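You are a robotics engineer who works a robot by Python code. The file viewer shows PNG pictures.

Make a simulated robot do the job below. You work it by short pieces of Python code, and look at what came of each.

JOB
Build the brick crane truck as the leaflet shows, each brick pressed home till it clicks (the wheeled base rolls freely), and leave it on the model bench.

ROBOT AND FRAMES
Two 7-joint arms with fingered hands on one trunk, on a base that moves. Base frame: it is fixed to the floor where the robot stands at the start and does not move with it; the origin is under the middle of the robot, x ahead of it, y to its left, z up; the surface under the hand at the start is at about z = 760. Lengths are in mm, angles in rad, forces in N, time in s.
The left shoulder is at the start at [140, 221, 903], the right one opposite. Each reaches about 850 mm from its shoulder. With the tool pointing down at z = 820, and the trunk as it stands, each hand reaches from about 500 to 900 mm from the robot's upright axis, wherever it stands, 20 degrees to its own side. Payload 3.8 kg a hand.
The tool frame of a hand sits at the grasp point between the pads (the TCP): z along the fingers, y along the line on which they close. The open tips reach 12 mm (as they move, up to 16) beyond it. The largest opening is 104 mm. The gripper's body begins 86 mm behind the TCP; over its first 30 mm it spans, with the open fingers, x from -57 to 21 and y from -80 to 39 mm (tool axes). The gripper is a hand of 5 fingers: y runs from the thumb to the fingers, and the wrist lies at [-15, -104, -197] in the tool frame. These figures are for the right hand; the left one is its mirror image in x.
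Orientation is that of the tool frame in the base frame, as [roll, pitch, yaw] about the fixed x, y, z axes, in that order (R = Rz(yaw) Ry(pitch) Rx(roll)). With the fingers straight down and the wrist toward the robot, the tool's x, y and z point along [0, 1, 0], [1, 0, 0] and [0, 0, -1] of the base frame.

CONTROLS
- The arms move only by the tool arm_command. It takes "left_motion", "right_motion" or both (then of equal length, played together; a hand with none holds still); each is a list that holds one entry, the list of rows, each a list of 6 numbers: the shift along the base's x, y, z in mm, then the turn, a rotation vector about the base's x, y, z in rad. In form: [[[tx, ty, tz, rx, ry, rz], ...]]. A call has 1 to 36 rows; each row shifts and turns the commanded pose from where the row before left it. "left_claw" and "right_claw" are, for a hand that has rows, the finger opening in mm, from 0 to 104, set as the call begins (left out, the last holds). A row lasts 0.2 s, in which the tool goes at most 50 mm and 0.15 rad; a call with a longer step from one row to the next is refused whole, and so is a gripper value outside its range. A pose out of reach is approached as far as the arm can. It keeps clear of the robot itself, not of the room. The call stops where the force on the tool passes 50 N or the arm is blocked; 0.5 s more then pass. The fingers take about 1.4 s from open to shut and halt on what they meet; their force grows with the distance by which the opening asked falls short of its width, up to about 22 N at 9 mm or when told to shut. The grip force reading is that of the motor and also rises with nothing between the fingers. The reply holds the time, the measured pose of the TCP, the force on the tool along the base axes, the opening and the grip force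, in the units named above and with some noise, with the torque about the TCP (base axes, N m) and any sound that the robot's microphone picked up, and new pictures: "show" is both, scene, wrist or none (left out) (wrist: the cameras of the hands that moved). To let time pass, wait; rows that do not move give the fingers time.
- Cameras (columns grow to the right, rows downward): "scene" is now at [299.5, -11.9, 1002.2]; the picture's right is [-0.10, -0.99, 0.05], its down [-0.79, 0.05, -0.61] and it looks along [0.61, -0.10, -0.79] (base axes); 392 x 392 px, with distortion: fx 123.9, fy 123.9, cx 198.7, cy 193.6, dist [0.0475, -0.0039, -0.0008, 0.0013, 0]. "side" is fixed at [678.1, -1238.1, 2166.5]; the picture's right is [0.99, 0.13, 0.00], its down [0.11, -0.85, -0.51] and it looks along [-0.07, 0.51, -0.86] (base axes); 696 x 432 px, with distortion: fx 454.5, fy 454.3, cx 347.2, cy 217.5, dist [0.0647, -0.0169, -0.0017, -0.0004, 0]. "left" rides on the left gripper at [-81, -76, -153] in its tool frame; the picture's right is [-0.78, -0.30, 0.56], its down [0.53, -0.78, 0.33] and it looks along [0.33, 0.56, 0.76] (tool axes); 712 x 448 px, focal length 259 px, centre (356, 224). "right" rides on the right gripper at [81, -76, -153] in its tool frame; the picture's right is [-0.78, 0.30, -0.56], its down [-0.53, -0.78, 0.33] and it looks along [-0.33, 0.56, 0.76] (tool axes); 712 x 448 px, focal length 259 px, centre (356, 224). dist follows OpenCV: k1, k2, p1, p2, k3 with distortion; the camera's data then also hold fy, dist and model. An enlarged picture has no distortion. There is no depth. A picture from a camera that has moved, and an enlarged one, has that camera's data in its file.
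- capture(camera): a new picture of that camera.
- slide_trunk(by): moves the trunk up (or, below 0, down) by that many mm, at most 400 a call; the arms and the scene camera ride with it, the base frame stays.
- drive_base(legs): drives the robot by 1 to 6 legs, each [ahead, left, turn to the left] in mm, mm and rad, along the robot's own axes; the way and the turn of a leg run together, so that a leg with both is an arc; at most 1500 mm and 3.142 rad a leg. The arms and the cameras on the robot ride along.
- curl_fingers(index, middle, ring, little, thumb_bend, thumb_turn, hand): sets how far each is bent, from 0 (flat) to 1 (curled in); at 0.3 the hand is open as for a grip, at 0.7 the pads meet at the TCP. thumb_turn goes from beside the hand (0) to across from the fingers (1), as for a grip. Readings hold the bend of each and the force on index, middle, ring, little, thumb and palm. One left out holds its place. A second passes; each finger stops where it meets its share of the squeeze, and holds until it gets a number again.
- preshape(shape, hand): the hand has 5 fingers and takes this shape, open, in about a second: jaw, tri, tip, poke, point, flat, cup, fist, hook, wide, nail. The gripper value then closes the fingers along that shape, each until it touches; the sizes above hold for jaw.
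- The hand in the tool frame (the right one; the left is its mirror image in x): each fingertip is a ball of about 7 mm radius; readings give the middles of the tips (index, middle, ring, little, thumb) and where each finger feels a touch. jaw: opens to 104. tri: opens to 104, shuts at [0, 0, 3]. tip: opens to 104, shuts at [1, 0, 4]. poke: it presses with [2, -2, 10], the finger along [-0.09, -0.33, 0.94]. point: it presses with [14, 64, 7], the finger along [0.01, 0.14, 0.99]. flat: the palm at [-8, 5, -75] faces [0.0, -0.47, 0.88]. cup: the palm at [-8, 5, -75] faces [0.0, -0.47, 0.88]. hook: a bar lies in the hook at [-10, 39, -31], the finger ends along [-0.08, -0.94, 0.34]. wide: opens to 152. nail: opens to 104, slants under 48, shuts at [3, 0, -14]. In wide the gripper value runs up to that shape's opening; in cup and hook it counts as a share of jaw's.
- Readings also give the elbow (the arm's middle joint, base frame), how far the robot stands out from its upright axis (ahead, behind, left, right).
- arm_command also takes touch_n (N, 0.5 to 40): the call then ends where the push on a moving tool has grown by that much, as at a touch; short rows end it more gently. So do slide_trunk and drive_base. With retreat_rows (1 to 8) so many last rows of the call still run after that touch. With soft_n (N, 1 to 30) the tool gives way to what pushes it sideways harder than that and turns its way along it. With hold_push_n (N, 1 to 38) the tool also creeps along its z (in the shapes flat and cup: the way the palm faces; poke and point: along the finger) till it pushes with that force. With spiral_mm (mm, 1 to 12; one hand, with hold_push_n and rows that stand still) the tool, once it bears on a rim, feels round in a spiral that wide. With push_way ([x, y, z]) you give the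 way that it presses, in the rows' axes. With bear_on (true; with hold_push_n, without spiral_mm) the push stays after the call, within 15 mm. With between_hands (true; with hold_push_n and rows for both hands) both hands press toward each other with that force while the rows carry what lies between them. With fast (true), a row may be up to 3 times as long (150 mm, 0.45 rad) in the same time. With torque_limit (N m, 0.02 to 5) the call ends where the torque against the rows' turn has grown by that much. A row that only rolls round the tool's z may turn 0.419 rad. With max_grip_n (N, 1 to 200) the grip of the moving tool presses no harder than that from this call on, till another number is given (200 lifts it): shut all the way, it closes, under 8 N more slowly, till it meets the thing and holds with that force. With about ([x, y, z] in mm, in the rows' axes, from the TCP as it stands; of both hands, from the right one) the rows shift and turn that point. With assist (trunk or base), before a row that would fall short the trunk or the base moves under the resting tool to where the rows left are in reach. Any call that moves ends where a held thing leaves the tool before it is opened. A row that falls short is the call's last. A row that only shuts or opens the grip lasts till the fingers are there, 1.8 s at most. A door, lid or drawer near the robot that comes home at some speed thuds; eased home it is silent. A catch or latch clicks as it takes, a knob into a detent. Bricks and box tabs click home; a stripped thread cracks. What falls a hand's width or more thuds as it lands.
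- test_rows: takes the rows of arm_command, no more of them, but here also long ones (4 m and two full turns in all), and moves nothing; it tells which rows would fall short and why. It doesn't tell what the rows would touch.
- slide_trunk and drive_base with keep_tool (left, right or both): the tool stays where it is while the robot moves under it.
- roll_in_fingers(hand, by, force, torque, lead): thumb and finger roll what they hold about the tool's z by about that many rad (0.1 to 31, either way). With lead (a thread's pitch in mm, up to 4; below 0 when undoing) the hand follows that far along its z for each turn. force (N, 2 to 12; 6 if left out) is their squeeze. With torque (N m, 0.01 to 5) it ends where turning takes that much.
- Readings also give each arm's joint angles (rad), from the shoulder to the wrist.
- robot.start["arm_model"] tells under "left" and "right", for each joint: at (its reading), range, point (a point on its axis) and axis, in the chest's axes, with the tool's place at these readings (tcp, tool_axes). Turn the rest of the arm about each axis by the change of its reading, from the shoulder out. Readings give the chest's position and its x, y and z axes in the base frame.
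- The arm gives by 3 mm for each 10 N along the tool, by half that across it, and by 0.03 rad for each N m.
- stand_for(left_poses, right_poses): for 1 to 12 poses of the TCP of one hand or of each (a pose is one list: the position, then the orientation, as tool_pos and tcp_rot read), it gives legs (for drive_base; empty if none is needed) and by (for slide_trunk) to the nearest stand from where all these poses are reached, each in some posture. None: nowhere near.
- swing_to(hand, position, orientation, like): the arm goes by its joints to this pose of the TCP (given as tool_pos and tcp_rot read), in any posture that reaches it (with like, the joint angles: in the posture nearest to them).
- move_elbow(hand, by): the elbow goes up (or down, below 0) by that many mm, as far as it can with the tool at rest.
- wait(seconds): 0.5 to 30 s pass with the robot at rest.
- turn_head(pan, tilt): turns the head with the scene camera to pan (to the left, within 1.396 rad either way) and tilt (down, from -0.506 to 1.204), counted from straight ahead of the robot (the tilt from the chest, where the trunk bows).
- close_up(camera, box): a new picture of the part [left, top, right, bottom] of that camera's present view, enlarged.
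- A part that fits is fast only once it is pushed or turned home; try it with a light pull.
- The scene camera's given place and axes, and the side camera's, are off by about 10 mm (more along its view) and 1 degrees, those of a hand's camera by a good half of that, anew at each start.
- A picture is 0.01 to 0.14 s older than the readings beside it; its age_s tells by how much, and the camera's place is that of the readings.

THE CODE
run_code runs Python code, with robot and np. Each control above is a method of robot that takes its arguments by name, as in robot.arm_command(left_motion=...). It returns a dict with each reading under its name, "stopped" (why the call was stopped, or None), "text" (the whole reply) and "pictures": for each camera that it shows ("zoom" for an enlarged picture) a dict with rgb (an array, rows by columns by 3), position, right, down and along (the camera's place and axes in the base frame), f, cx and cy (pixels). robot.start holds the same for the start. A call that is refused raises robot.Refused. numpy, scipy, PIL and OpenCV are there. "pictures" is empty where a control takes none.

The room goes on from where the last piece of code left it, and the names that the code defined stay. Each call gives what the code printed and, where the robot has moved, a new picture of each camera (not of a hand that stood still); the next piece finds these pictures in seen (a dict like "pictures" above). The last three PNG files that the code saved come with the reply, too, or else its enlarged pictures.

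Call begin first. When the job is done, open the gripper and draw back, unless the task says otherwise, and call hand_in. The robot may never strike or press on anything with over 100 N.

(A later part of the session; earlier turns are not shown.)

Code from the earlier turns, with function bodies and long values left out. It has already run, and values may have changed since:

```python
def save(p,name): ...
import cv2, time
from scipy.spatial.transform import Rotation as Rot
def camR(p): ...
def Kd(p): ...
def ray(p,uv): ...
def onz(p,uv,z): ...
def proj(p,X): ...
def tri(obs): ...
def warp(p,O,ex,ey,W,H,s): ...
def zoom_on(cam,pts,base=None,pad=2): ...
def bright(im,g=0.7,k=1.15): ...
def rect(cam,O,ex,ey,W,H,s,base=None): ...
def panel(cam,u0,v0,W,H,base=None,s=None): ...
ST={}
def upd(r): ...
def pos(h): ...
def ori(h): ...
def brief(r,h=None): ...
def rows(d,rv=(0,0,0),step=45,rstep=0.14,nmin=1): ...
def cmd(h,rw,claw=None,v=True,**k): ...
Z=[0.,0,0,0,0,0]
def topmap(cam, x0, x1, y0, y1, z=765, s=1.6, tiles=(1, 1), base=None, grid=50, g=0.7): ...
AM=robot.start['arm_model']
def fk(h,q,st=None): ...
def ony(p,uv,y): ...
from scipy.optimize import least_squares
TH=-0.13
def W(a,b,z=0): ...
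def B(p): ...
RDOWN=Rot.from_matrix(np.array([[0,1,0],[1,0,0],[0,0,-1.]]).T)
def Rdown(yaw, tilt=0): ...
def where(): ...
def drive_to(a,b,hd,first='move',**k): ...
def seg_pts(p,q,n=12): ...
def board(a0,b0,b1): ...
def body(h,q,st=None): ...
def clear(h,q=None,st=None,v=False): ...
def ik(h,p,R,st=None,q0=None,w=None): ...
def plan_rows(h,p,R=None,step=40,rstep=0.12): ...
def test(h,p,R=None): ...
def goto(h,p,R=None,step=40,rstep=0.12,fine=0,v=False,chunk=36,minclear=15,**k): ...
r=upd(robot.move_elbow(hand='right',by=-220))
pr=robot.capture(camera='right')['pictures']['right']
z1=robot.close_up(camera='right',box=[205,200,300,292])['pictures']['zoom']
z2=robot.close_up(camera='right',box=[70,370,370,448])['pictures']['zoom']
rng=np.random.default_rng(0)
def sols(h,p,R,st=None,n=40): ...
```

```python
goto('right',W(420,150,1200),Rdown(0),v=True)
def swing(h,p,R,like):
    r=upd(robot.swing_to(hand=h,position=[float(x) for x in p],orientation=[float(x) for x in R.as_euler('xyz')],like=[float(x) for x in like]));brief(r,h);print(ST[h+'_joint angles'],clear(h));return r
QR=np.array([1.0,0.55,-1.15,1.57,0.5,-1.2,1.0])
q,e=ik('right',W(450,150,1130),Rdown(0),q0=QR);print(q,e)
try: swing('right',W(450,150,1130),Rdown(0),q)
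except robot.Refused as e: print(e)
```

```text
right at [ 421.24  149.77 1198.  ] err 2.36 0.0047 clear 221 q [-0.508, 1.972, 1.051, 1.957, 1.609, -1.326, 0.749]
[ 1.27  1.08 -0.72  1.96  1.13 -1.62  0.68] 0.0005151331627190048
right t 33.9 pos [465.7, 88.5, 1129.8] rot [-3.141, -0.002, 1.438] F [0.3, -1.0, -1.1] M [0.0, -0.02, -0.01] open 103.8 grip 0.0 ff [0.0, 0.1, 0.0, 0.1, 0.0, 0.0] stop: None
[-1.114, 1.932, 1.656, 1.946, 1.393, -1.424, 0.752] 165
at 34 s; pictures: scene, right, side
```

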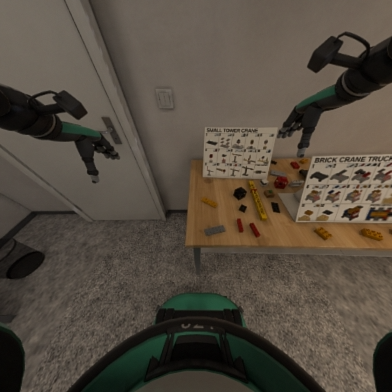

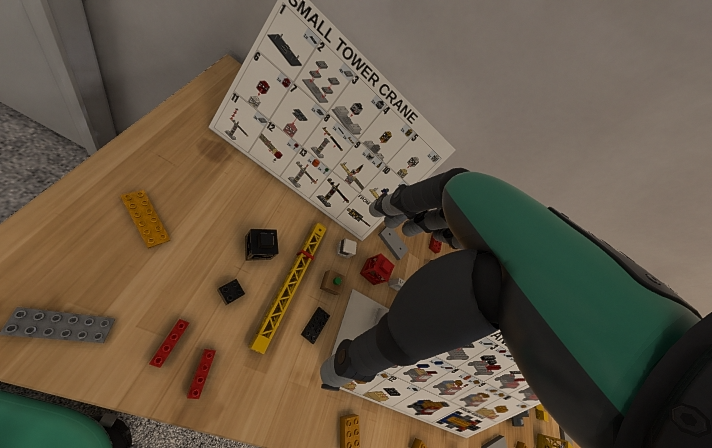

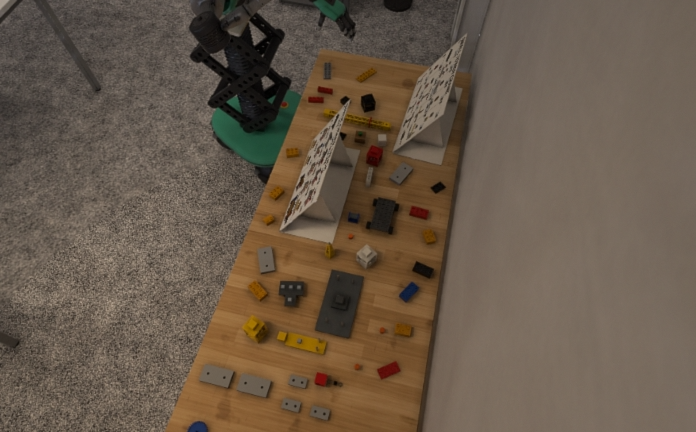

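```python
p=W(350,0,1200)
for s in sols('right',p,Rdown(0),n=30): print(round(s[0],2),s[1],B(s[2]),s[3])
```

```text
0.5 [ 0.88  1.73 -0.13  1.91  1.71 -1.51  0.32] [ -20.38  -91.35 1218.57] 219
0.37 [ 2.08  1.58 -1.24  1.91  1.6  -1.64  0.33] [   5.36  -94.52 1186.4 ] 219
0.36 [-0.21  1.56  1.06  1.91  1.59 -1.65  0.33] [   7.56  -94.51 1183.92] 219
0.36 [-0.21  1.56  1.06  1.91  1.59 -1.65  0.33] [   7.57  -94.51 1183.91] 219
0.35 [-0.16  1.56  1.01  1.91  1.59 -1.65  0.33] [   7.73  -94.51 1183.74] 219
0.33 [ 0.46  1.54  0.4   1.91  1.57 -1.67  0.33] [  11.97  -94.37 1179.05] 219
0.23 [ 2.73  1.58 -1.89  1.91  1.59 -1.65  0.33] [   6.94  -94.51 1184.62] 219
0.2 [ 0.11  1.55  0.74  1.91 -1.56  1.66 -2.81] [   8.84  -94.49 1182.46] 219
0.2 [-0.2   1.56  1.05  1.91 -1.55  1.65 -2.81] [   7.58  -94.51 1183.87] 219
0.19 [ 2.35  1.58 -1.51  1.91 -1.55  1.64 -2.81] [   5.99  -94.52 1185.65] 219
0.18 [ 0.86  1.75 -0.13  1.91 -1.42  1.49 -2.82] [ -23.59  -90.46 1223.  ] 219
0.07 [ 0.9   1.24  0.14  1.91  1.34 -1.94  0.3 ] [  71.63  -79.54 1125.13] 219
0.05 [ 0.91  1.22  0.14  1.91  1.33 -1.96  0.3 ] [  75.27  -77.96 1122.47] 219
0.05 [ 0.67  2.17 -0.21  1.91 -1.06  1.12 -2.95] [ -73.1   -46.56 1320.02] 219
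0.05 [ 2.92 -0.35  2.07  1.91  1.11  1.17  1.82] [  93.83  274.43 1430.32] 219
at 34 s; pictures: none, as the robot has not moved
```

```python
goto('right',W(420,100,1200),Rdown(0))
goto('right',p,Rdown(0),v=True)
q,e=ik('right',p,Rdown(0),q0=[1.7,1.55,-0.85,1.91,1.58,-1.65,0.33]);print(q,e)
try: swing('right',p,Rdown(0),q)
except robot.Refused as e: print(e)
```

```text
right at [ 349.98   -1.75 1200.5 ] err 1.82 0.0077 clear 219 q [-0.696, 1.536, 1.461, 1.937, 1.576, -1.592, 0.339]
[ 1.65  1.62 -0.91  1.94  1.6  -1.56  0.34] 0.00012694736772143994
right t 40.9 pos [346.9, -46.0, 1200.6] rot [-3.139, 0.004, 1.443] F [0.0, 0.5, -0.6] M [0.0, 0.02, 0.03] open 103.8 grip 0.1 ff [0.0, 0.0, 0.0, 0.0, 0.1, 0.0] stop: None
[-1.082, 1.527, 1.829, 1.95, 1.58, -1.578, 0.337] 220
at 41 s; pictures: scene, right, side
```

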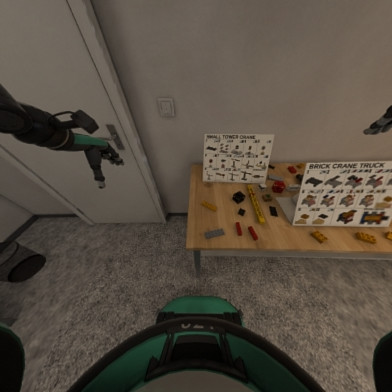

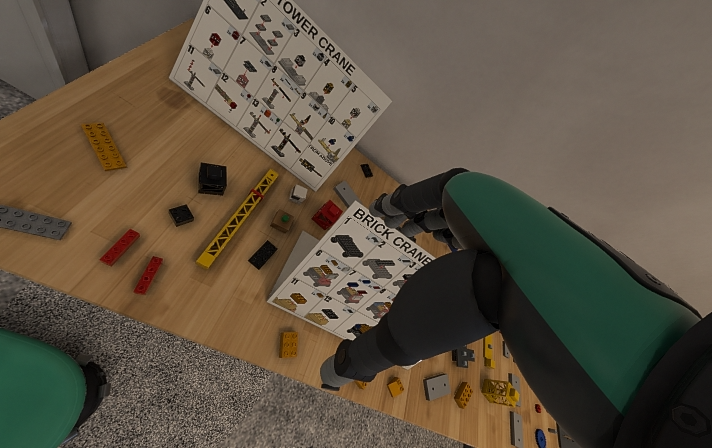

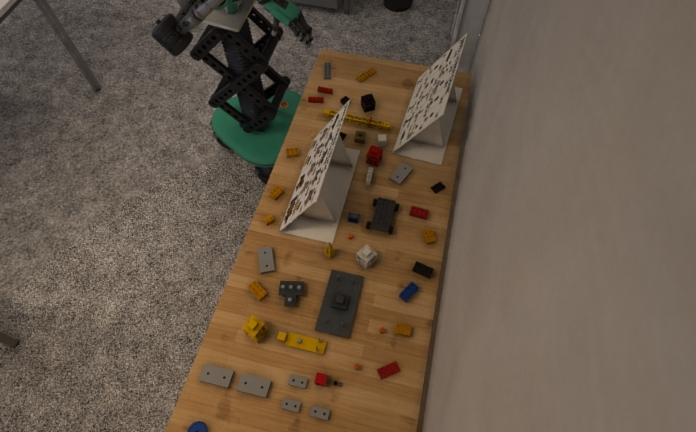

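```python
def elb(h,by):
    r=upd(robot.move_elbow(hand=h,by=by));print(r['stopped'],ST[h+'_joint angles'],B(ST[h+'_elbow']),clear(h))
goto('right',W(280,0,1120),Rdown(0),v=True)
elb('right',-80)
elb('right',-80)
```

```text
right at [ 279.39    1.33 1119.8 ] err 1.48 0.0045 clear 229 q [-0.831, 1.152, 1.492, 2.281, 1.522, -1.513, 0.295]
None [-0.047, 1.005, 0.932, 2.279, 1.307, -1.864, 0.241] [ -23.87  -62.72 1058.2 ] 230
None [0.171, 0.894, 0.808, 2.279, 1.196, -2.007, 0.187] [  10.68  -45.4  1033.  ] 229
at 44 s; pictures: scene, right, side
```

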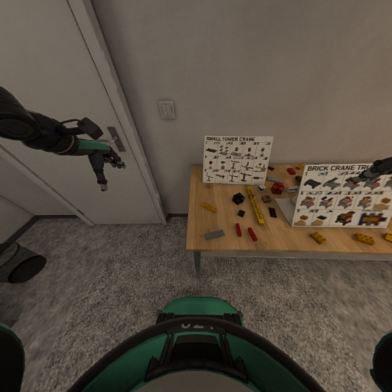

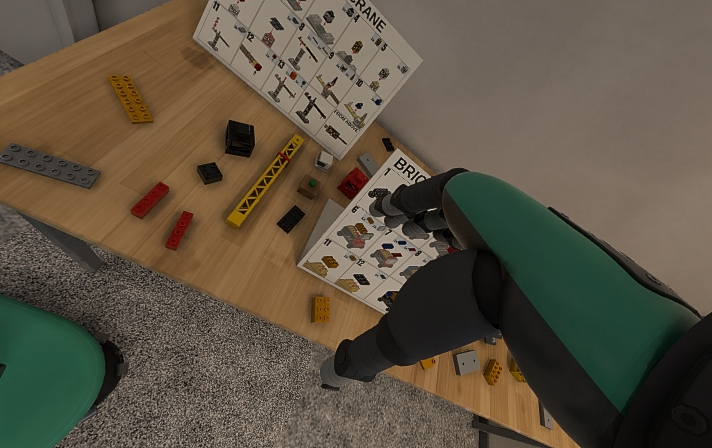

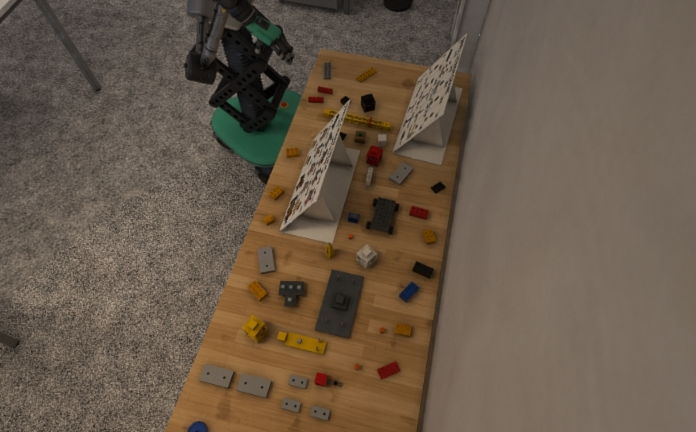

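```python
lib=r'''
import numpy as np, cv2
from scipy.spatial.transform import Rotation as Rot
from scipy.optimize import least_squares
from scipy import ndimage as ndi
G=dict(P=16.0,PL=6.4,ro=4.8,ri=2.9,hs=3.4,gap=0.1)
class Cam:
    def __init__(s,p,corr=None):
        s.rgb=p['rgb'];R=np.array([p['right'],p['down'],p['along']],float);u,_,vt=np.linalg.svd(R)
        s.R0=u@vt;s.o0=np.array(p['position'],float);s.f=float(p['f']);s.c=np.array([p['cx']-.5,p['cy']-.5]);s.set(corr);s._L=None
    def set(s,corr):
        if corr is None: corr=np.zeros(6)
        s.o=s.o0+s.R0.T@corr[:3];s.R=Rot.from_rotvec(corr[3:6]).as_matrix().T@s.R0;return s
    def proj(s,X):
        c=(np.asarray(X,float)-s.o)@s.R.T
        return c[...,:2]/np.maximum(c[...,2:3],1e-3)*s.f+s.c
    def ray(s,uv):
        uv=np.atleast_2d(np.asarray(uv,float));v=np.c_[(uv-s.c)/s.f,np.ones(len(uv))]@s.R
        return v/np.linalg.norm(v,axis=1)[:,None]
    def onz(s,uv,z):
        v=s.ray(uv);return np.squeeze(s.o+v*((z-s.o[2])/v[:,2])[:,None])
    @property
    def L(s):
        if s._L is None: s._L=np.log(cv2.GaussianBlur(s.rgb.astype(np.float32),(0,0),0.9)+14)
        return s._L
    def samp(s,q):
        sh=q.shape[:-1];q=q.reshape(-1,2).astype(np.float32);n=len(q);m=(-n)%1000
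        q=np.r_[q,np.zeros((m,2),np.float32)].reshape(-1,1000,2)
        return cv2.remap(s.L,q[...,0],q[...,1],cv2.INTER_LINEAR,borderMode=cv2.BORDER_REPLICATE).reshape(-1,3)[:n].reshape(sh+(3,))
    def inside(s,q,m=3):
        h,w=s.rgb.shape[:2];return (q[...,0]>m)&(q[...,0]<w-1-m)&(q[...,1]>m)&(q[...,1]<h-1-m)
def part(nx,ny,lv,c=(0,0,0),kind='box'):
    return dict(nx=nx,ny=ny,lv=lv,c=np.array(c,float),kind=kind)
def studs(p):
    P=G['P'];xs=(np.arange(p['nx'])-(p['nx']-1)/2)*P;ys=(np.arange(p['ny'])-(p['ny']-1)/2)*P
    if p['kind']=='slope': xs=xs[1:]
    return np.array([[x,y,p['lv']*G['PL']+G['hs']] for x in xs for y in ys])+p['c']
def box(p):
    e=np.array([p['nx']*G['P']/2-G['gap'],p['ny']*G['P']/2-G['gap'],0])
    return p['c']-e,p['c']+e+[0,0,p['lv']*G['PL']]
def corners(parts):
    out=[]
    for p in parts:
        lo,hi=box(p);hi=hi+[0,0,G['hs']]
        out+=[[x,y,z] for x in(lo[0],hi[0]) for y in(lo[1],hi[1]) for z in(lo[2],hi[2])]
    return np.array(out)
def edges(parts,nc=14,ds=2.0):
    # points, tangents, type (0 inner ring, 1 outer ring, 2 top edge, 3 upright, 4 bottom), id
    X=[];T=[];K=[];I=[];sid=0
    a=(np.arange(nc)+.5)/nc*2*np.pi;rad=np.c_[np.cos(a),np.sin(a),0*a];tan=np.c_[-np.sin(a),np.cos(a),0*a]
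    def line(p,q,k):
        p=np.array(p,float);q=np.array(q,float);L=np.linalg.norm(q-p);n=max(2,int(L/ds))
        t=(np.arange(n)+.5)/n;X.append(p+t[:,None]*(q-p));T.append(np.tile((q-p)/L,(n,1)));K.append([k]*n);I.append([-1]*n)
    for p in parts:
        for s in studs(p):
            for k,r in((0,G['ri']),(1,G['ro'])):
                X.append(s+r*rad);T.append(tan);K.append([k]*nc);I.append([sid]*nc)
            sid+=1
        if p.get('noedge'): continue
        lo,hi=box(p)
        if p['kind']=='round':
            b=(np.arange(28)+.5)/28*2*np.pi
            for z,k in((hi[2],2),(lo[2],4)):
                X.append(np.c_[np.cos(b),np.sin(b),0*b]*G.get('rr',7.8)+[p['c'][0],p['c'][1],z]);T.append(np.c_[-np.sin(b),np.cos(b),0*b]);K.append([k]*28);I.append([-1]*28)
            continue
        cs=[(lo[0],lo[1]),(hi[0],lo[1]),(hi[0],hi[1]),(lo[0],hi[1])]
        if p['kind']=='slope':
            m=p['c'][0];zl=lo[2]+G.get('lip',3.4)
            for y in(lo[1],hi[1]):
                line((lo[0],y,zl),(m,y,hi[2]),2);line((m,y,hi[2]),(hi[0],y,hi[2]),2);line((hi[0],y,lo[2]),(hi[0],y,hi[2]),3)
            line((m,lo[1],hi[2]),(m,hi[1],hi[2]),2);line((hi[0],lo[1],hi[2]),(hi[0],hi[1],hi[2]),2)
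            for i in range(4): line(cs[i]+(lo[2],),cs[(i+1)%4]+(lo[2],),4)
            continue
        for i in range(4):
            line(cs[i]+(hi[2],),cs[(i+1)%4]+(hi[2],),2);line(cs[i]+(lo[2],),cs[i]+(hi[2],),3);line(cs[i]+(lo[2],),cs[(i+1)%4]+(lo[2],),4)
    return np.concatenate(X),np.concatenate(T),np.concatenate(K),np.concatenate(I)
def hit_cyl(X,D,c,r,z0,z1):
    dx=X[:,None,:2]-c[None,:,:2];d=D[:,None,:2];A=(d*d).sum(-1)+1e-12;Bq=(dx*d).sum(-1);C=(dx*dx).sum(-1)-r*r
    disc=Bq*Bq-A*C;sq=np.sqrt(np.maximum(disc,0));t0=(-Bq-sq)/A;t1=(-Bq+sq)/A
    dz=np.where(abs(D[:,2:3])<1e-9,1e-9,D[:,2:3]);ta=(z0[None]-X[:,2:3])/dz;tb=(z1[None]-X[:,2:3])/dz
    lo=np.maximum(t0,np.minimum(ta,tb));hi=np.minimum(t1,np.maximum(ta,tb))
    return ((disc>0)&(hi>np.maximum(lo,0.0))).any(1)
def visible(X,eye,parts):
    D=eye-X;D=D/np.linalg.norm(D,axis=1)[:,None];vis=np.ones(len(X),bool);Ds=np.where(abs(D)<1e-9,1e-9,D)
    for p in parts:
        lo,hi=box(p)
        if p['kind']=='round':
            vis&=~hit_cyl(X,D,p['c'][None],7.6,lo[2:3]+.1,hi[2:3]-.1)
        else:
            bs=[(lo+.15,hi-.15)]
            if p['kind']=='slope': bs=[(np.r_[p['c'][0],lo[1:]]+.15,hi-.15),(lo+.15,np.r_[hi[:2],lo[2]+3]),(np.r_[p['c'][0]-8,lo[1:]]+.15,np.r_[hi[:2],lo[2]+10]-.15)]
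            for l,h in bs:
                a=(l-X)/Ds;b=(h-X)/Ds;t0=np.minimum(a,b).max(1);t1=np.maximum(a,b).min(1);vis&=~(t1>np.maximum(t0,0))
        s=studs(p);vis&=~hit_cyl(X,D,s,G['ro']+.3,s[:,2]-G['hs']+.1,s[:,2]-.1)
    return vis
def caps_block(X,eye,caps):
    bl=np.zeros(len(X),bool);D=eye-X;L=np.linalg.norm(D,axis=1);D=D/L[:,None]
    for c,r in caps:
        t=np.clip(((c-X)*D).sum(1),0,L);bl|=np.linalg.norm(X+D*t[:,None]-c,axis=1)<r
    return bl
def meas(cam,Xw,Tw,K,rng_mm,sig=None):
    q=cam.proj(Xw);t=cam.proj(Xw+Tw*.3)-q;tl=np.linalg.norm(t,axis=1);t=t/(tl[:,None]+1e-9);n=np.c_[-t[:,1],t[:,0]]
    sc=cam.f/np.median((Xw-cam.o)@cam.R[2]);Rg=max(2.5,rng_mm*sc);s=np.arange(-np.ceil(Rg)-1,np.ceil(Rg)+1.01,.5)
    pts=q[:,None,None]+s[None,:,None,None]*n[:,None,None]+np.array([-1.,0,1])[None,None,:,None]*t[:,None,None]*max(1,.25*sc)
    v=cam.samp(pts).mean(2);d=(v[:,2:]-v[:,:-2]);s=s[1:-1]
    mag=np.sqrt((d*d).sum(-1));sg=d.sum(-1)
    # n points outward for rings seen from above
    mag=np.where((K==0)[:,None]&(sg<0),mag*.3,mag);mag=np.where((K==1)[:,None]&(sg>0),mag*.6,mag)
    pk=np.zeros_like(mag,bool);pk[:,1:-1]=(mag[:,1:-1]>=mag[:,2:])&(mag[:,1:-1]>mag[:,:-2])
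    sc_=np.where(pk,mag*np.exp(-.5*(s/(Rg*.7))**2),0);i=np.clip(sc_.argmax(1),1,len(s)-2);ar=np.arange(len(i))
    a,b,c=mag[ar,i-1],mag[ar,i],mag[ar,i+1];off=s[i]+.5*np.clip(.5*(a-c)/np.minimum(a-2*b+c,-1e-9),-1,1)
    w=np.clip((b-.012)/.06,0,1)*(sc_.max(1)>0)*cam.inside(q,Rg+2)*(tl>.05*sc*.3)
    return q+off[:,None]*n,n,w,sc
def setup(cam,parts,R,t,occ=None,caps=(),E=None,kinds=(0,1,2,3,4)):
    X,T,K,I=E or edges(parts);eye=R.inv().apply(cam.o-t)
    m=visible(X,eye,parts)&np.isin(K,kinds);Xw=R.apply(X)+t
    for (op,oR,ot) in (occ or []): m&=visible(oR.inv().apply(Xw-ot),oR.inv().apply(cam.o-ot),op)
    if len(caps): m&=~caps_block(Xw,cam.o,caps)
    m&=cam.inside(cam.proj(Xw))
    return X[m],T[m],K[m],I[m]
KW=np.array([1,.7,.9,.7,.6])
def fit(cams,parts,R,t,sig=(20,20,.001,1e-5,1e-5,1),rngs=(1.6,1.2,.8,.6,.5),occ=None,caps=(),prior=None,kinds=(0,1,2,3,4)):
    E=edges(parts);R0,t0=prior or (R,np.array(t,float));sig=np.array(sig,float);t=np.array(t,float)
    for rg in rngs:
        D=[]
        for c in cams:
            X,T,K,I=setup(c,parts,R,t,occ,caps,E,kinds)
            if len(X)<5: continue
            m,n,w,sc=meas(c,R.apply(X)+t,R.apply(T),K,rg);D.append((c,X,m,n,w*KW[K],sc))
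        for it in range(5):
            H=np.diag(1/sig**2);g=-np.r_[t-t0,(R*R0.inv()).as_rotvec()]/sig**2;info=[]
            for c,X,m,n,w,sc in D:
                Y=R.apply(X);q=c.proj(Y+t);r=((m-q)*n).sum(1)/sc
                J3=np.stack([((c.proj(Y+t+e*.01)-q)*n).sum(1)/sc/.01 for e in np.eye(3)],1);J=np.c_[J3,np.cross(Y,J3)]
                ww=w/(1+(r/(rg*.3))**2)**1.5/0.5**2
                H+=J.T@(J*ww[:,None]);g+=J.T@(ww*r);info.append((len(r),round(float(((abs(r)<.25)&(w>.15)).mean()),2)))
            d=np.linalg.solve(H,g);t=t+d[:3];R=Rot.from_rotvec(d[3:])*R
    return R,t,info,np.sqrt(np.diag(np.linalg.inv(H)))
def coarse(cam,parts,R,t,rxy=14,ryaw=.3,occ=None,caps=(),dy=.03,s=4):
    # search in the part's own plane, by the rings of the studs
    t=np.array(t,float);X,T,K,I=setup(cam,parts,R,t,occ,caps,kinds=(0,));S=np.concatenate([studs(p) for p in parts])
    ids,cn=np.unique(I,return_counts=True);S=S[ids[cn>=8]]
    if len(S)==0: return R,t,0
    half=np.abs(S[:,:2]).max()*1.45+rxy+10;g=np.arange(-half,half,1/s);maps={}
    a=np.arange(24)/24*2*np.pi;k=int(7*s);ker=[]
    for z in np.unique(S[:,2].round(2)):
        xx,yy=np.meshgrid(g,g);q=cam.proj(R.apply(np.c_[xx.ravel(),yy.ravel(),np.full(xx.size,z)])+t)
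        im=cam.samp(q).mean(-1).reshape(xx.shape).astype(np.float32);im=cv2.GaussianBlur(im,(0,0),.2*s)
        gy,gx=np.gradient(im*s);mg=np.hypot(gx,gy)+.06;gx=(gx/mg).astype(np.float32);gy=(gy/mg).astype(np.float32)
        u,v=np.meshgrid(np.arange(-k,k+1)/s,np.arange(-k,k+1)/s);rr=np.hypot(u,v)+1e-6
        pr=np.exp(-.5*((rr-G['ri'])/.35)**2)/G['ri']-.6*np.exp(-.5*((rr-G['ro'])/.35)**2)/G['ro'];pr/=np.abs(pr).sum()
        maps[z]=(cv2.filter2D(gx,-1,(pr*u/rr).astype(np.float32))+cv2.filter2D(gy,-1,(pr*v/rr).astype(np.float32)))*cam.inside(q).reshape(xx.shape)
    n=int(rxy*s);best=(-9,)
    for yw in np.arange(-ryaw,ryaw+1e-6,dy) if ryaw>0 else [0]:
        Sy=Rot.from_euler('z',yw).apply(S);acc=0
        for p,z in zip(Sy,S[:,2].round(2)):
            i=int(round((p[1]+half)*s));j=int(round((p[0]+half)*s));acc=acc+maps[z][i-n:i+n+1,j-n:j+n+1]
        i,j=np.unravel_index(acc.argmax(),acc.shape);v=acc.max()/len(S)
        if v>best[0]: best=(v,yw,(j-n)/s,(i-n)/s)
    return R*Rot.from_euler('z',best[1]),t+R.apply([best[2],best[3],0]),round(float(best[0]),2)
def draw(cam,items,g=.6,caps=()):
    im=(np.clip((cam.rgb/255.)**g*1.1,0,1)*255).astype(np.uint8).copy()
    for it in items:
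        parts,R,t=it[:3];col=it[3] if len(it)>3 else (0,255,0)
        X,T,K,I=setup(cam,parts,R,np.array(t),[o[:3] for o in items if o is not it and len(o)<5],caps)
        for q in cam.proj(R.apply(X)+t) if len(X) else []: cv2.circle(im,(int(round(q[0]*16)),int(round(q[1]*16))),14,col,-1,cv2.LINE_AA,4)
    return im
'''
open('vis.py','w').write(lib)
import importlib,sys
sys.path.insert(0,'.')
import vis; importlib.reload(vis)
from vis import Cam,part,G
CORR={'left':np.zeros(6),'right':np.zeros(6)}
ZT=760.
def wide(h): return Cam(robot.capture(camera=h)['pictures'][h],CORR[h])
def shot(h,pts,w=None,pad=6,n=1):
    w=w or wide(h);q=w.proj(np.array(pts))
    b=[max(0,q[:,0].min()-pad),max(0,q[:,1].min()-pad),min(712,q[:,0].max()+pad),min(448,q[:,1].max()+pad)]
    if b[2]-b[0]<20 or b[3]-b[1]<20: return None
    cx,cy=(b[0]+b[2])/2,(b[1]+b[3])/2;hw=max((b[2]-b[0])/2,50);hh=max((b[3]-b[1])/2,36)
    b=[int(max(0,cx-hw)),int(max(0,cy-hh)),int(min(712,cx+hw)),int(min(448,cy+hh))]
    ps=[robot.close_up(camera=h,box=b)['pictures']['zoom'] for i in range(n)]
    p=dict(ps[0])
    if n>1:p['rgb']=np.mean([x['rgb'] for x in ps],0)
    return Cam(p,CORR[h])
Rz=lambda a:Rot.from_euler('z',a)
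goto('right',W(400,200,1000),Rdown(0),v=True)
goto('right',W(430,300,890),Rdown(0),v=True)
OBJ={'gray':([part(2,6,1)],Rz(-0.13),np.array([392,322,ZT])),'yplate':([part(2,6,1)],Rz(-0.75),np.array([560,312,ZT])),
 'r14a':([part(4,1,3)],Rz(-0.08),np.array([397,195,ZT])),'r14b':([part(4,1,3)],Rz(0.08),np.array([367,138,ZT]))}
t0=time.time();w=wide('right');ims=[]
for k,(pp,R,t) in list(OBJ.items())[:3]:
    c=shot('right',R.apply(vis.corners(pp))+t,w,pad=20)
    R,t,sc=vis.coarse(c,pp,R,t,rxy=22,ryaw=.4);R,t,info,sd=vis.fit([c],pp,R,t);print(k,sc,t,R.as_rotvec(),info,time.time()-t0)
    ims.append(vis.draw(c,[(pp,R,t)]));OBJ[k]=(pp,R,t)
for i,nm in zip(ims,'abc'):save(i,nm+'.png')
```

```text
right at [ 400.97  200.67 1000.7 ] err 1.37 0.0087 clear 190 q [0.674, 0.979, -0.464, 2.258, 0.791, -1.599, 0.815]
right at [430.54 300.04 892.2 ] err 2.27 0.0078 clear 181 q [0.672, 0.66, -0.801, 2.051, 0.382, -1.506, 0.906]
gray 0.23 [381.68 343.18 760.  ] [ 0.   -0.    0.13] [(460, 0.23)] 2.078333854675293
yplate 0.27 [586.36 314.71 760.  ] [-0.   -0.   -0.72] [(531, 0.22)] 3.2134029865264893
r14a 0.22 [394.09 173.85 760.  ] [0.   0.   0.23] [(253, 0.24)] 4.303057670593262
at 48 s; pictures: scene, right, side, a.png, b.png, c.png
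```

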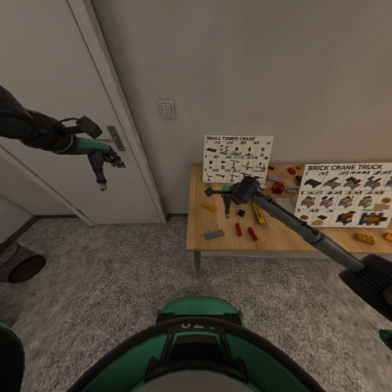

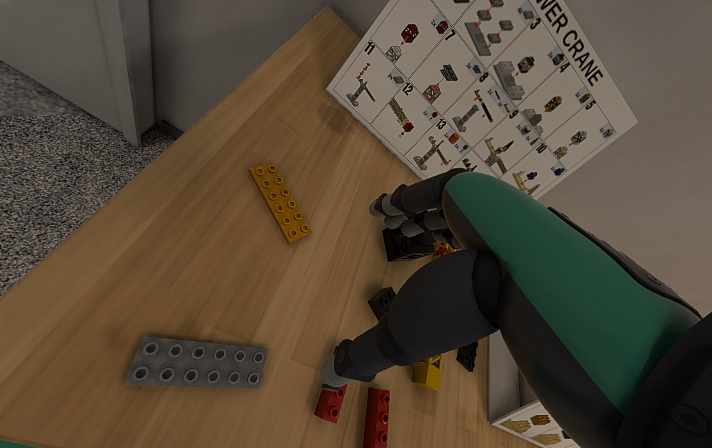

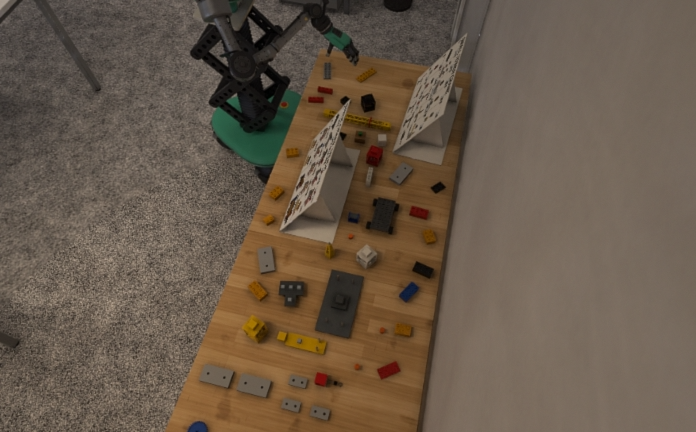

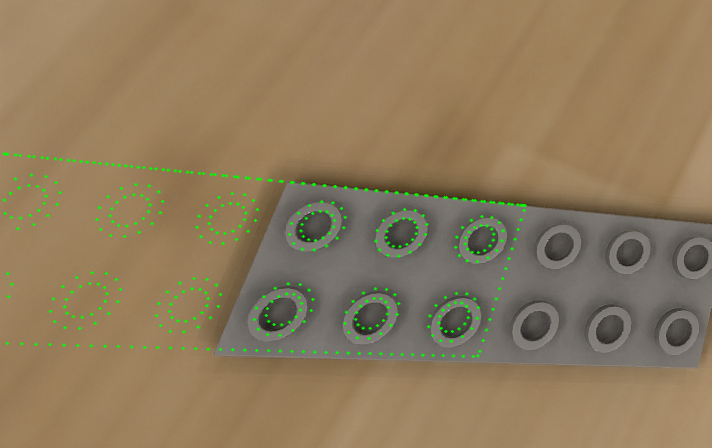

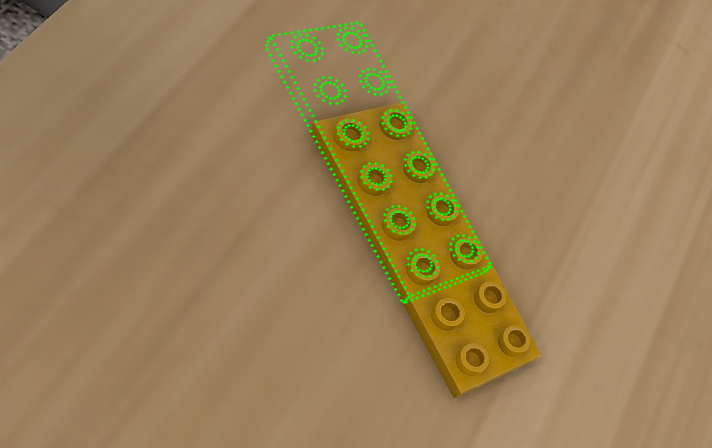

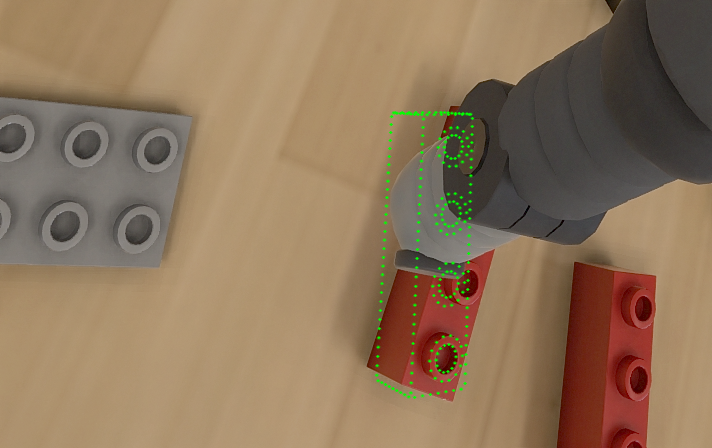

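```python
OBJ={'gray':([part(2,6,1)],Rz(0.13),np.array([388,295,ZT])),'yplate':([part(2,6,1)],Rz(-0.72),np.array([565,291,ZT])),
 'r14a':([part(4,1,3)],Rz(-0.08),np.array([395,172,ZT])),'r14b':([part(4,1,3)],Rz(0.08),np.array([365,115,ZT]))}
def Rt(yaw,tilt=0,roll=0): return Rz(TH+yaw)*Rot.from_euler('y',tilt)*Rot.from_euler('x',roll)*RDOWN
CAL={'right':[],'left':[]}
def calview(h):
    cmd(h,[Z]*3,v=False);w=wide(h);d={'w':w,'pos':pos(h),'ori':ori(h)}
    for k in ('gray','yplate','r14a','r14b'):
        pp,R,t=OBJ[k];P=R.apply(vis.corners(pp))+t
        if w.inside(w.proj(t[None]),15)[0] and ((t-w.o)@w.R[2])>50: d[k]=shot(h,P,w,pad=12)
    CAL[h].append(d)
poses=[(430,300,890,0,0,0),(380,330,850,0,0,0),(480,350,830,0,0,0),(430,300,880,0.6,0,0),(440,300,900,1.0,0,0),(430,300,900,0.4,0.35,0),(400,300,880,0,0.35,0.0),
 (420,330,880,0,0,0.35),(420,330,880,-0.5,0,0),(420,380,880,-0.9,0,0),(440,330,880,-0.3,-0.3,0),(430,280,900,0.2,0,-0.35),(400,300,980,0,0,0)]
for a,b,z,yw,ti,ro in poses:
    print(test('right',W(a,b,z),Rt(yw,ti,ro)).split('\n')[0][:150])
    try: goto('right',W(a,b,z),Rt(yw,ti,ro),v=True)
    except RuntimeError as e: print(e)
    calview('right')
```

```text
every row is in reach
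right at [428.14 298.32 890.9 ] err 2.66 0.0077 clear 180 q [0.665, 0.665, -0.792, 2.049, 0.394, -1.497, 0.906]
every row is in reach
right at [382.08 332.84 847.8 ] err 4.15 0.0076 clear 137 q [0.552, 0.634, -0.904, 2.128, 0.208, -1.504, 1.021]
every row is in reach
right at [478.69 349.81 829.  ] err 1.66 0.0037 clear 120 q [0.726, 0.445, -0.904, 1.71, 0.269, -1.354, 0.901]
every row is in reach
right at [429.8  298.74 881.8 ] err 2.21 0.0022 clear 172 q [0.721, 0.824, -0.819, 1.969, 0.841, -1.133, 0.283]
every row is in reach
right at [439.76 301.25 900.8 ] err 1.50 0.0046 clear 192 q [0.831, 0.801, -0.813, 1.812, 1.229, -1.147, -0.278]
every row is in reach
right at [430.72 298.66 900.7 ] err 1.68 0.0090 clear 204 q [0.976, 0.63, -0.92, 1.751, 0.922, -1.571, 0.463]
every row is in reach
right at [399.29 300.7  879.6 ] err 1.07 0.0036 clear 187 q [0.881, 0.668, -0.932, 1.892, 0.784, -1.641, 0.925]
every row is in reach
right at [419.2  330.43 880.8 ] err 1.21 0.0012 clear 171 q [0.613, 0.812, -0.817, 2.077, 0.572, -1.133, 1.103]
every row is in reach
right at [420.57 330.   880.3 ] err 0.64 0.0060 clear 170 q [0.78, 0.466, -0.99, 1.939, 0.178, -1.848, 1.424]
every row is in reach
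right at [421.41 380.64 880.  ] err 1.55 0.0035 clear 157 q [1.164, 0.29, -1.368, 1.667, 0.536, -2.012, 2.061]
every row is in reach
right at [438.24 329.09 879.5 ] err 2.05 0.0038 clear 141 q [1.246, 0.646, -1.632, 2.018, 0.197, -1.611, 1.765]
every row is in reach
right at [429.71 280.17 898.2 ] err 1.83 0.0025 clear 152 q [1.44, 0.799, -1.656, 2.051, 0.585, -1.421, 1.072]
every row is in reach
right at [400.48 300.85 980.6 ] err 1.15 0.0070 clear 271 q [1.48, 0.939, -1.436, 2.22, 0.86, -1.435, 1.299]
at 74 s; pictures: scene, right, side, 171_zoom.png, 172_zoom.png, 173_zoom.png
```

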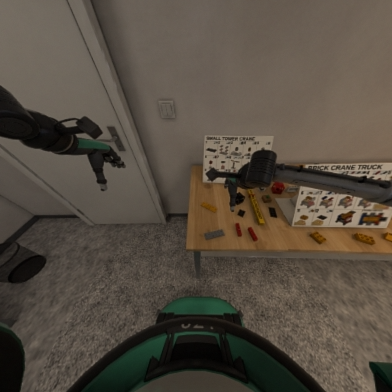

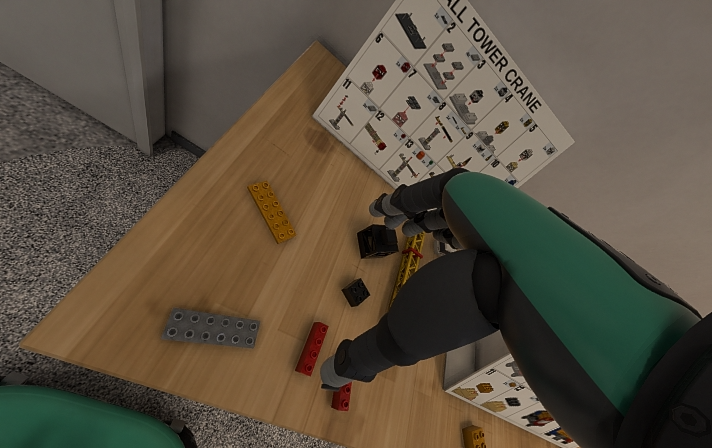

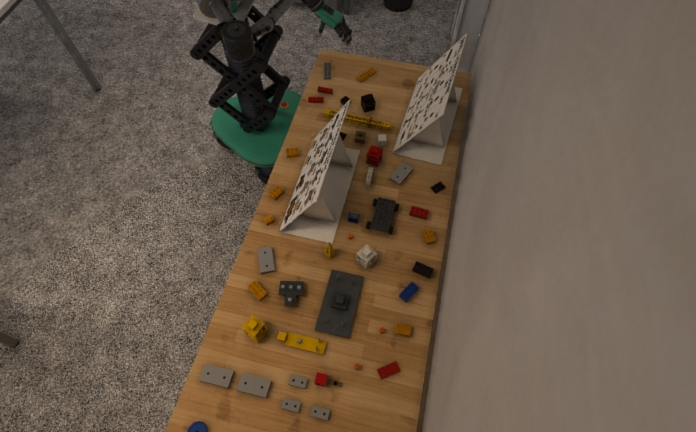

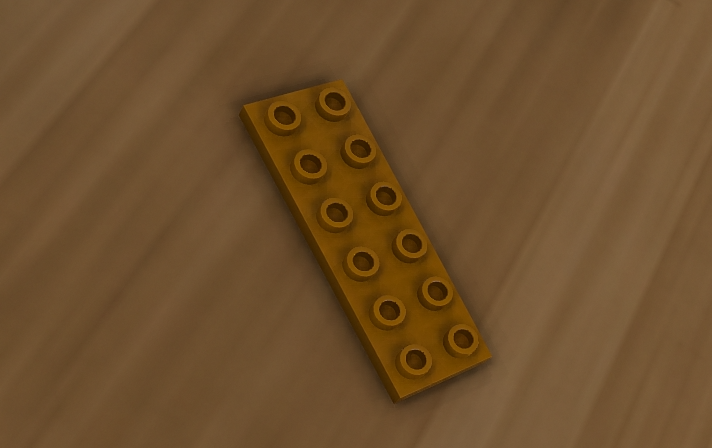

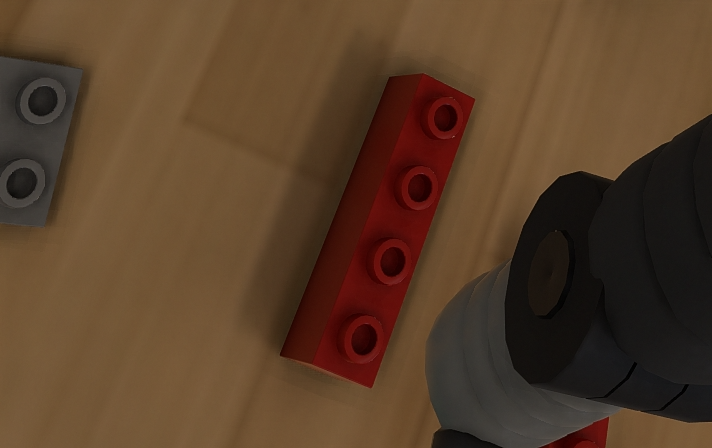

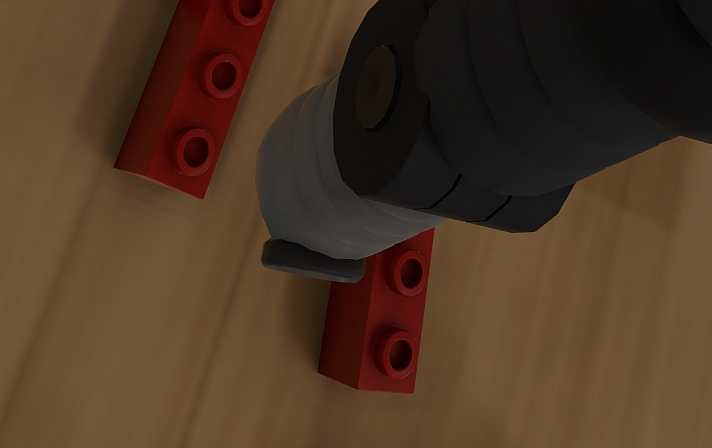

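```python
goto('right',W(330,40,1020),Rdown(0),v=True)
elb('right',-100)
goto('left',W(450,560,950),Rdown(0),v=True)
elb('left',-100)
poses=[(430,380,890,0,0,0),(380,380,850,0,0,0),(480,360,830,0,0,0),(430,400,880,-0.6,0,0),(440,420,900,-1.1,0,0),(430,420,900,-0.4,0.35,0),(400,400,880,0,0.35,0.0),
 (420,380,880,0,0,-0.35),(420,360,880,0.5,0,0),(440,380,880,0.3,-0.3,0),(430,420,900,-0.2,0,0.35),(400,380,980,0,0,0)]
for a,b,z,yw,ti,ro in poses:
    tt=test('left',W(a,b,z),Rt(yw,ti,ro)).split('\n')[0][:150]
    if not tt.startswith('every'): print(tt); continue
    try: goto('left',W(a,b,z),Rt(yw,ti,ro),v=True)
    except RuntimeError as e: print(e)
    calview('left')
save(np.zeros((8,8,3),np.uint8),'a.png')
```

```text
right at [ 330.39   38.56 1020.6 ] err 1.61 0.0069 clear 140 q [1.48, 1.892, -1.33, 2.325, 1.344, -1.004, 0.532]
None [2.512, 1.97, -2.203, 2.325, 1.192, -1.307, 0.431] [ -70.26  -84.32 1115.6 ] 139
left at [447.9  559.89 950.6 ] err 2.19 0.0037 clear 243 q [1.981, 0.852, -2.054, 2.039, 0.981, -1.061, 1.4]
None [1.363, 0.913, -1.386, 2.035, 0.803, -1.319, 1.159] [ 168.34  852.21 1143.4 ] 243
left at [430.62 380.43 890.6 ] err 0.96 0.0062 clear 182 q [1.299, 0.351, -1.51, 1.763, 0.581, -1.47, 1.435]
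left at [380.19 377.37 849.7 ] err 2.65 0.0069 clear 141 q [1.204, 0.372, -1.578, 1.876, 0.464, -1.508, 1.548]
left at [480.88 362.4  830.1 ] err 2.55 0.0069 clear 122 q [1.255, 0.218, -1.555, 1.44, 0.545, -1.272, 1.37]
left at [430.25 399.45 880.9 ] err 1.09 0.0088 clear 169 q [1.344, 0.571, -1.555, 1.824, 0.81, -0.995, 0.815]
left at [439.55 422.44 900.3 ] err 2.50 0.0048 clear 192 q [1.421, 0.641, -1.546, 1.695, 1.401, -0.831, -0.065]
left at [430.57 419.36 898.4 ] err 1.82 0.0072 clear 206 q [1.52, 0.417, -1.606, 1.578, 1.222, -1.272, 0.806]
left at [397.31 399.17 880.5 ] err 2.86 0.0077 clear 189 q [1.484, 0.377, -1.635, 1.667, 1.098, -1.386, 1.351]
left at [421.15 381.11 881.4 ] err 2.12 0.0050 clear 172 q [1.365, 0.569, -1.649, 1.909, 0.597, -1.061, 1.707]
left at [420.81 357.47 879.5 ] err 2.71 0.0079 clear 171 q [1.398, 0.112, -1.639, 1.557, 0.709, -1.716, 1.944]
left at [440.58 379.82 880.8 ] err 1.00 0.0108 clear 143 q [1.468, 0.169, -1.836, 1.705, 0.447, -1.674, 1.974]
left at [430.08 422.32 900.2 ] err 2.33 0.0108 clear 156 q [1.634, 0.319, -1.834, 1.798, 0.759, -1.463, 1.307]
left at [400.46 378.91 981.6 ] err 1.99 0.0086 clear 273 q [1.649, 0.377, -1.6, 1.923, 0.906, -1.532, 1.562]
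at 105 s; pictures: scene, right, left, side, a.png
```

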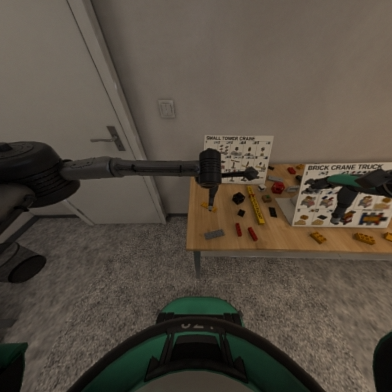

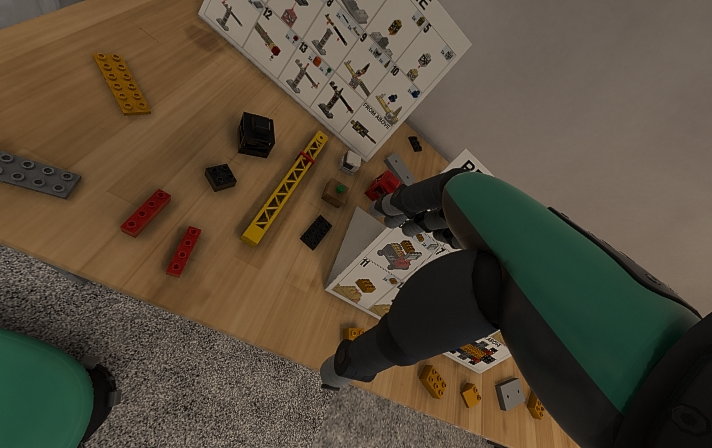

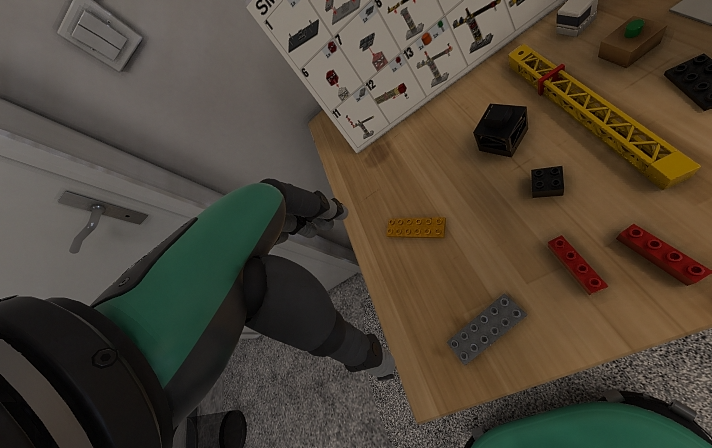

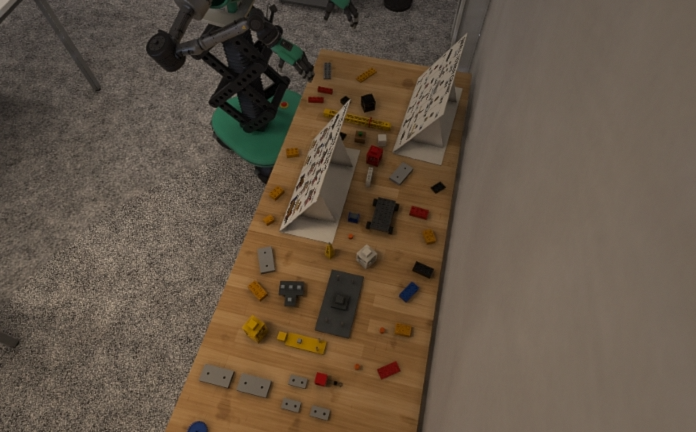

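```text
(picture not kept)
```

```python
G['ri']=3.1
FITS=[]
for h in CAL:
    for i,d in enumerate(CAL[h]):
        s=''
        for k in ('gray','yplate','r14a','r14b'):
            c=d.get(k)
            if c is None: continue
            pp,R,t=OBJ[k]
            R,t,sc=vis.coarse(c,pp,R,t,rxy=10,ryaw=.12)
            R,t,info,sd=vis.fit([c],pp,R,t,sig=(20,20,20,.03,.03,1),rngs=(1.6,1.6,1.2,.8,.6,.5))
            s+=' %s %s %s %s|'%(k,sc,np.round(t,0),info[0][1] if info else 0)
            if info and info[0][1]>.45: FITS.append([h,i,k,c,R,t])
        print(h,i,s)
```

```text
right 0  gray 0.17 [390. 299. 753.] 0.41| yplate 0.2 [559. 292. 770.] 0.6| r14a 0.24 [396. 172. 770.] 0.38| r14b 0.31 [368. 116. 766.] 0.41|
right 1  gray 0.23 [387. 296. 769.] 0.65| yplate 0.22 [558. 292. 769.] 0.6| r14a 0.19 [395. 165. 763.] 0.25| r14b 0.22 [367. 107. 759.] 0.34|
right 2  yplate 0.18 [558. 290. 767.] 0.5|
right 3  gray 0.2 [388. 294. 771.] 0.67| yplate 0.24 [561. 290. 768.] 0.54| r14a 0.35 [397. 171. 771.] 0.66|
right 4  gray 0.25 [390. 291. 770.] 0.65| yplate 0.28 [561. 287. 770.] 0.62| r14a 0.36 [398. 168. 770.] 0.71|
right 5  gray 0.22 [391. 295. 771.] 0.75| yplate 0.21 [562. 291. 769.] 0.67| r14a 0.35 [399. 172. 770.] 0.74| r14b 0.29 [368. 110. 766.] 0.52|
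right 6  gray 0.19 [391. 296. 771.] 0.79| yplate 0.21 [562. 292. 769.] 0.6| r14a 0.32 [399. 172. 770.] 0.64| r14b 0.18 [366. 105. 760.] 0.22|
right 7  gray 0.22 [386. 293. 770.] 0.67| yplate 0.28 [557. 288. 769.] 0.59| r14a 0.4 [394. 169. 769.] 0.66|
right 8  gray 0.21 [388. 301. 763.] 0.24| yplate 0.22 [559. 292. 766.] 0.52| r14a 0.13 [400. 172. 765.] 0.22| r14b 0.19 [359. 105. 759.] 0.2|
right 9  gray 0.17 [396. 297. 762.] 0.17| yplate 0.28 [559. 294. 767.] 0.56| r14a 0.31 [396. 177. 772.] 0.4| r14b 0.11 [364. 111. 756.] 0.13|
right 10  yplate 0.24 [555. 297. 762.] 0.32| r14a 0.38 [392. 177. 770.] 0.57| r14b 0.37 [362. 118. 771.] 0.78|
right 11  gray 0.17 [391. 300. 756.] 0.3| yplate 0.22 [559. 293. 769.] 0.57| r14a 0.31 [396. 173. 769.] 0.55| r14b 0.35 [366. 116. 771.] 0.71|
right 12  gray 0.25 [387. 295. 770.] 0.8| yplate 0.35 [559. 290. 768.] 0.6| r14a 0.48 [395. 171. 769.] 0.67| r14b 0.33 [365. 108. 762.] 0.36|
left 0  gray 0.64 [394. 303. 757.] 0.77| yplate 0.64 [564. 297. 758.] 0.77| r14a 0.68 [401. 180. 756.] 0.67|
left 1  gray 0.62 [393. 302. 757.] 0.71| yplate 0.62 [564. 297. 757.] 0.65| r14a 0.68 [401. 179. 756.] 0.64|
left 2  yplate 0.64 [564. 297. 756.] 0.76|
left 3  gray 0.65 [396. 300. 757.] 0.71| yplate 0.65 [567. 294. 757.] 0.63| r14a 0.67 [403. 176. 757.] 0.66| r14b 0.59 [373. 118. 756.] 0.66|
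left 4  gray 0.64 [398. 297. 756.] 0.77| yplate 0.67 [568. 292. 757.] 0.63| r14a 0.61 [405. 173. 756.] 0.67| r14b 0.6 [375. 116. 756.] 0.74|
left 5  gray 0.65 [394. 301. 757.] 0.68| yplate 0.63 [564. 295. 758.] 0.77| r14a 0.7 [401. 178. 757.] 0.68| r14b 0.43 [371. 119. 757.] 0.73|
left 6  gray 0.66 [393. 301. 757.] 0.76| yplate 0.65 [564. 295. 757.] 0.77| r14a 0.68 [400. 178. 756.] 0.67| r14b 0.53 [370. 119. 756.] 0.75|
left 7  gray 0.58 [394. 299. 755.] 0.74| yplate 0.62 [564. 294. 757.] 0.69| r14a 0.63 [401. 176. 754.] 0.7| r14b 0.46 [371. 117. 753.] 0.66|
left 8  gray 0.58 [392. 303. 756.] 0.67| yplate 0.64 [563. 297. 757.] 0.74| r14a 0.64 [399. 178. 756.] 0.65|
left 9  yplate 0.64 [564. 298. 757.] 0.74|
left 10  gray 0.69 [394. 301. 759.] 0.62| yplate 0.64 [564. 296. 759.] 0.63|
left 11  gray 0.66 [395. 301. 758.] 0.66| yplate 0.67 [565. 296. 757.] 0.72| r14a 0.68 [402. 178. 755.] 0.7| r14b 0.69 [372. 120. 755.] 0.7|
at 105 s; pictures: none, as the robot has not moved
```

```python
keys=['gray','yplate','r14a','r14b'];gk=['P','PL','hs','ro','ri','gap']
def collect(fits,rg=.5):
    D=[]
    for h,i,k,c,R,t in fits:
        pp=OBJ[k][0];X,T,K,I=vis.edges(pp)
        m=vis.visible(X,R.inv().apply(c.o-t),pp)&c.inside(c.proj(R.apply(X)+t))
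        idx=np.where(m)[0]
        q,n,w,sc=vis.meas(c,R.apply(X[idx])+t,R.apply(T[idx]),K[idx],rg)
        ok=w>.1;D.append((h,i,k,c,idx[ok],q[ok],n[ok],(w*vis.KW[K[idx]])[ok],sc,len(X)))
    return D
def lin_model():
    out={}
    for k in keys:
        pp=OBJ[k][0];X0=vis.edges(pp)[0];J=[]
        for g in gk:
            G[g]+=1e-4;X1=vis.edges(pp)[0];G[g]-=1e-4;J.append((X1-X0)/1e-4)
        out[k]=(X0,np.array(J))
    return out
def BA(D,x0,LM):
    def f(x,split=False):
        out=[]
        for h,i,k,c,idx,q,n,w,sc,nn in D:
            c.set(x[0:6] if h=='right' else x[6:12]);j=12+3*keys.index(k)
            X=LM[k][0][idx]+np.tensordot(x[25:31],LM[k][1][:,idx],1)
            Xw=Rz(x[j+2]).apply(X)+[x[j],x[j+1],x[24]]
            out.append(((c.proj(Xw)-q)*n).sum(1)/sc*np.sqrt(w))
        return out if split else np.concatenate(out)
    s=least_squares(f,x0,loss='soft_l1',f_scale=.15,x_scale='jac');return s.x,f(s.x,True)
x=np.r_[np.zeros(12),np.concatenate([[OBJ[k][2][0],OBJ[k][2][1],OBJ[k][1].as_rotvec()[2]] for k in keys]),760,np.zeros(6)]
good=[f for f in FITS if not(f[0]=='right' and f[5][2]<767.5)]
D=collect(good);LM=lin_model();x,res=BA(D,x,LM)
print(x[:6]*[1,1,1,1e3,1e3,1e3],x[6:12]*[1,1,1,1e3,1e3,1e3],x[12:25],{g:round(G[g]+v,3) for g,v in zip(gk,x[25:])})
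print([round(float(np.median(abs(r))),2) for r in res])
```

```text
[ -0.77   0.58  11.37   6.66 -13.35   3.98] [  1.27  -6.22  -3.24 -12.22   1.16  -6.15] [392.92 296.17   0.13 562.49 292.17  -0.71 401.42 173.89  -0.12 372.11 115.25   0.08 761.15] {'P': np.float64(15.972), 'PL': np.float64(6.334), 'hs': np.float64(4.107), 'ro': np.float64(4.61), 'ri': np.float64(2.902), 'gap': np.float64(0.291)}
[0.91, 0.36, 0.37, 0.48, 0.32, 0.25, 0.31, 0.41, 0.7, 0.4, 0.46, 0.76, 0.52, 0.24, 0.8, 0.61, 0.51, 0.25, 0.51, 0.15, 1.01, 1.05, 0.67, 0.13, 0.23, 0.07, 0.53, 0.52, 0.53, 0.33, 0.6, 0.62, 0.14, 0.3, 0.15, 0.38, 0.06, 0.54, 0.31, 0.44, 0.71, 0.18, 0.18, 0.23, 0.47, 0.58, 0.44, 0.36, 0.43, 0.36, 0.42, 0.55, 0.3, 0.35, 0.21, 0.43, 0.31, 0.77, 0.43, 0.14, 0.2, 0.21, 0.06]
at 105 s; pictures: none, as the robot has not moved
```

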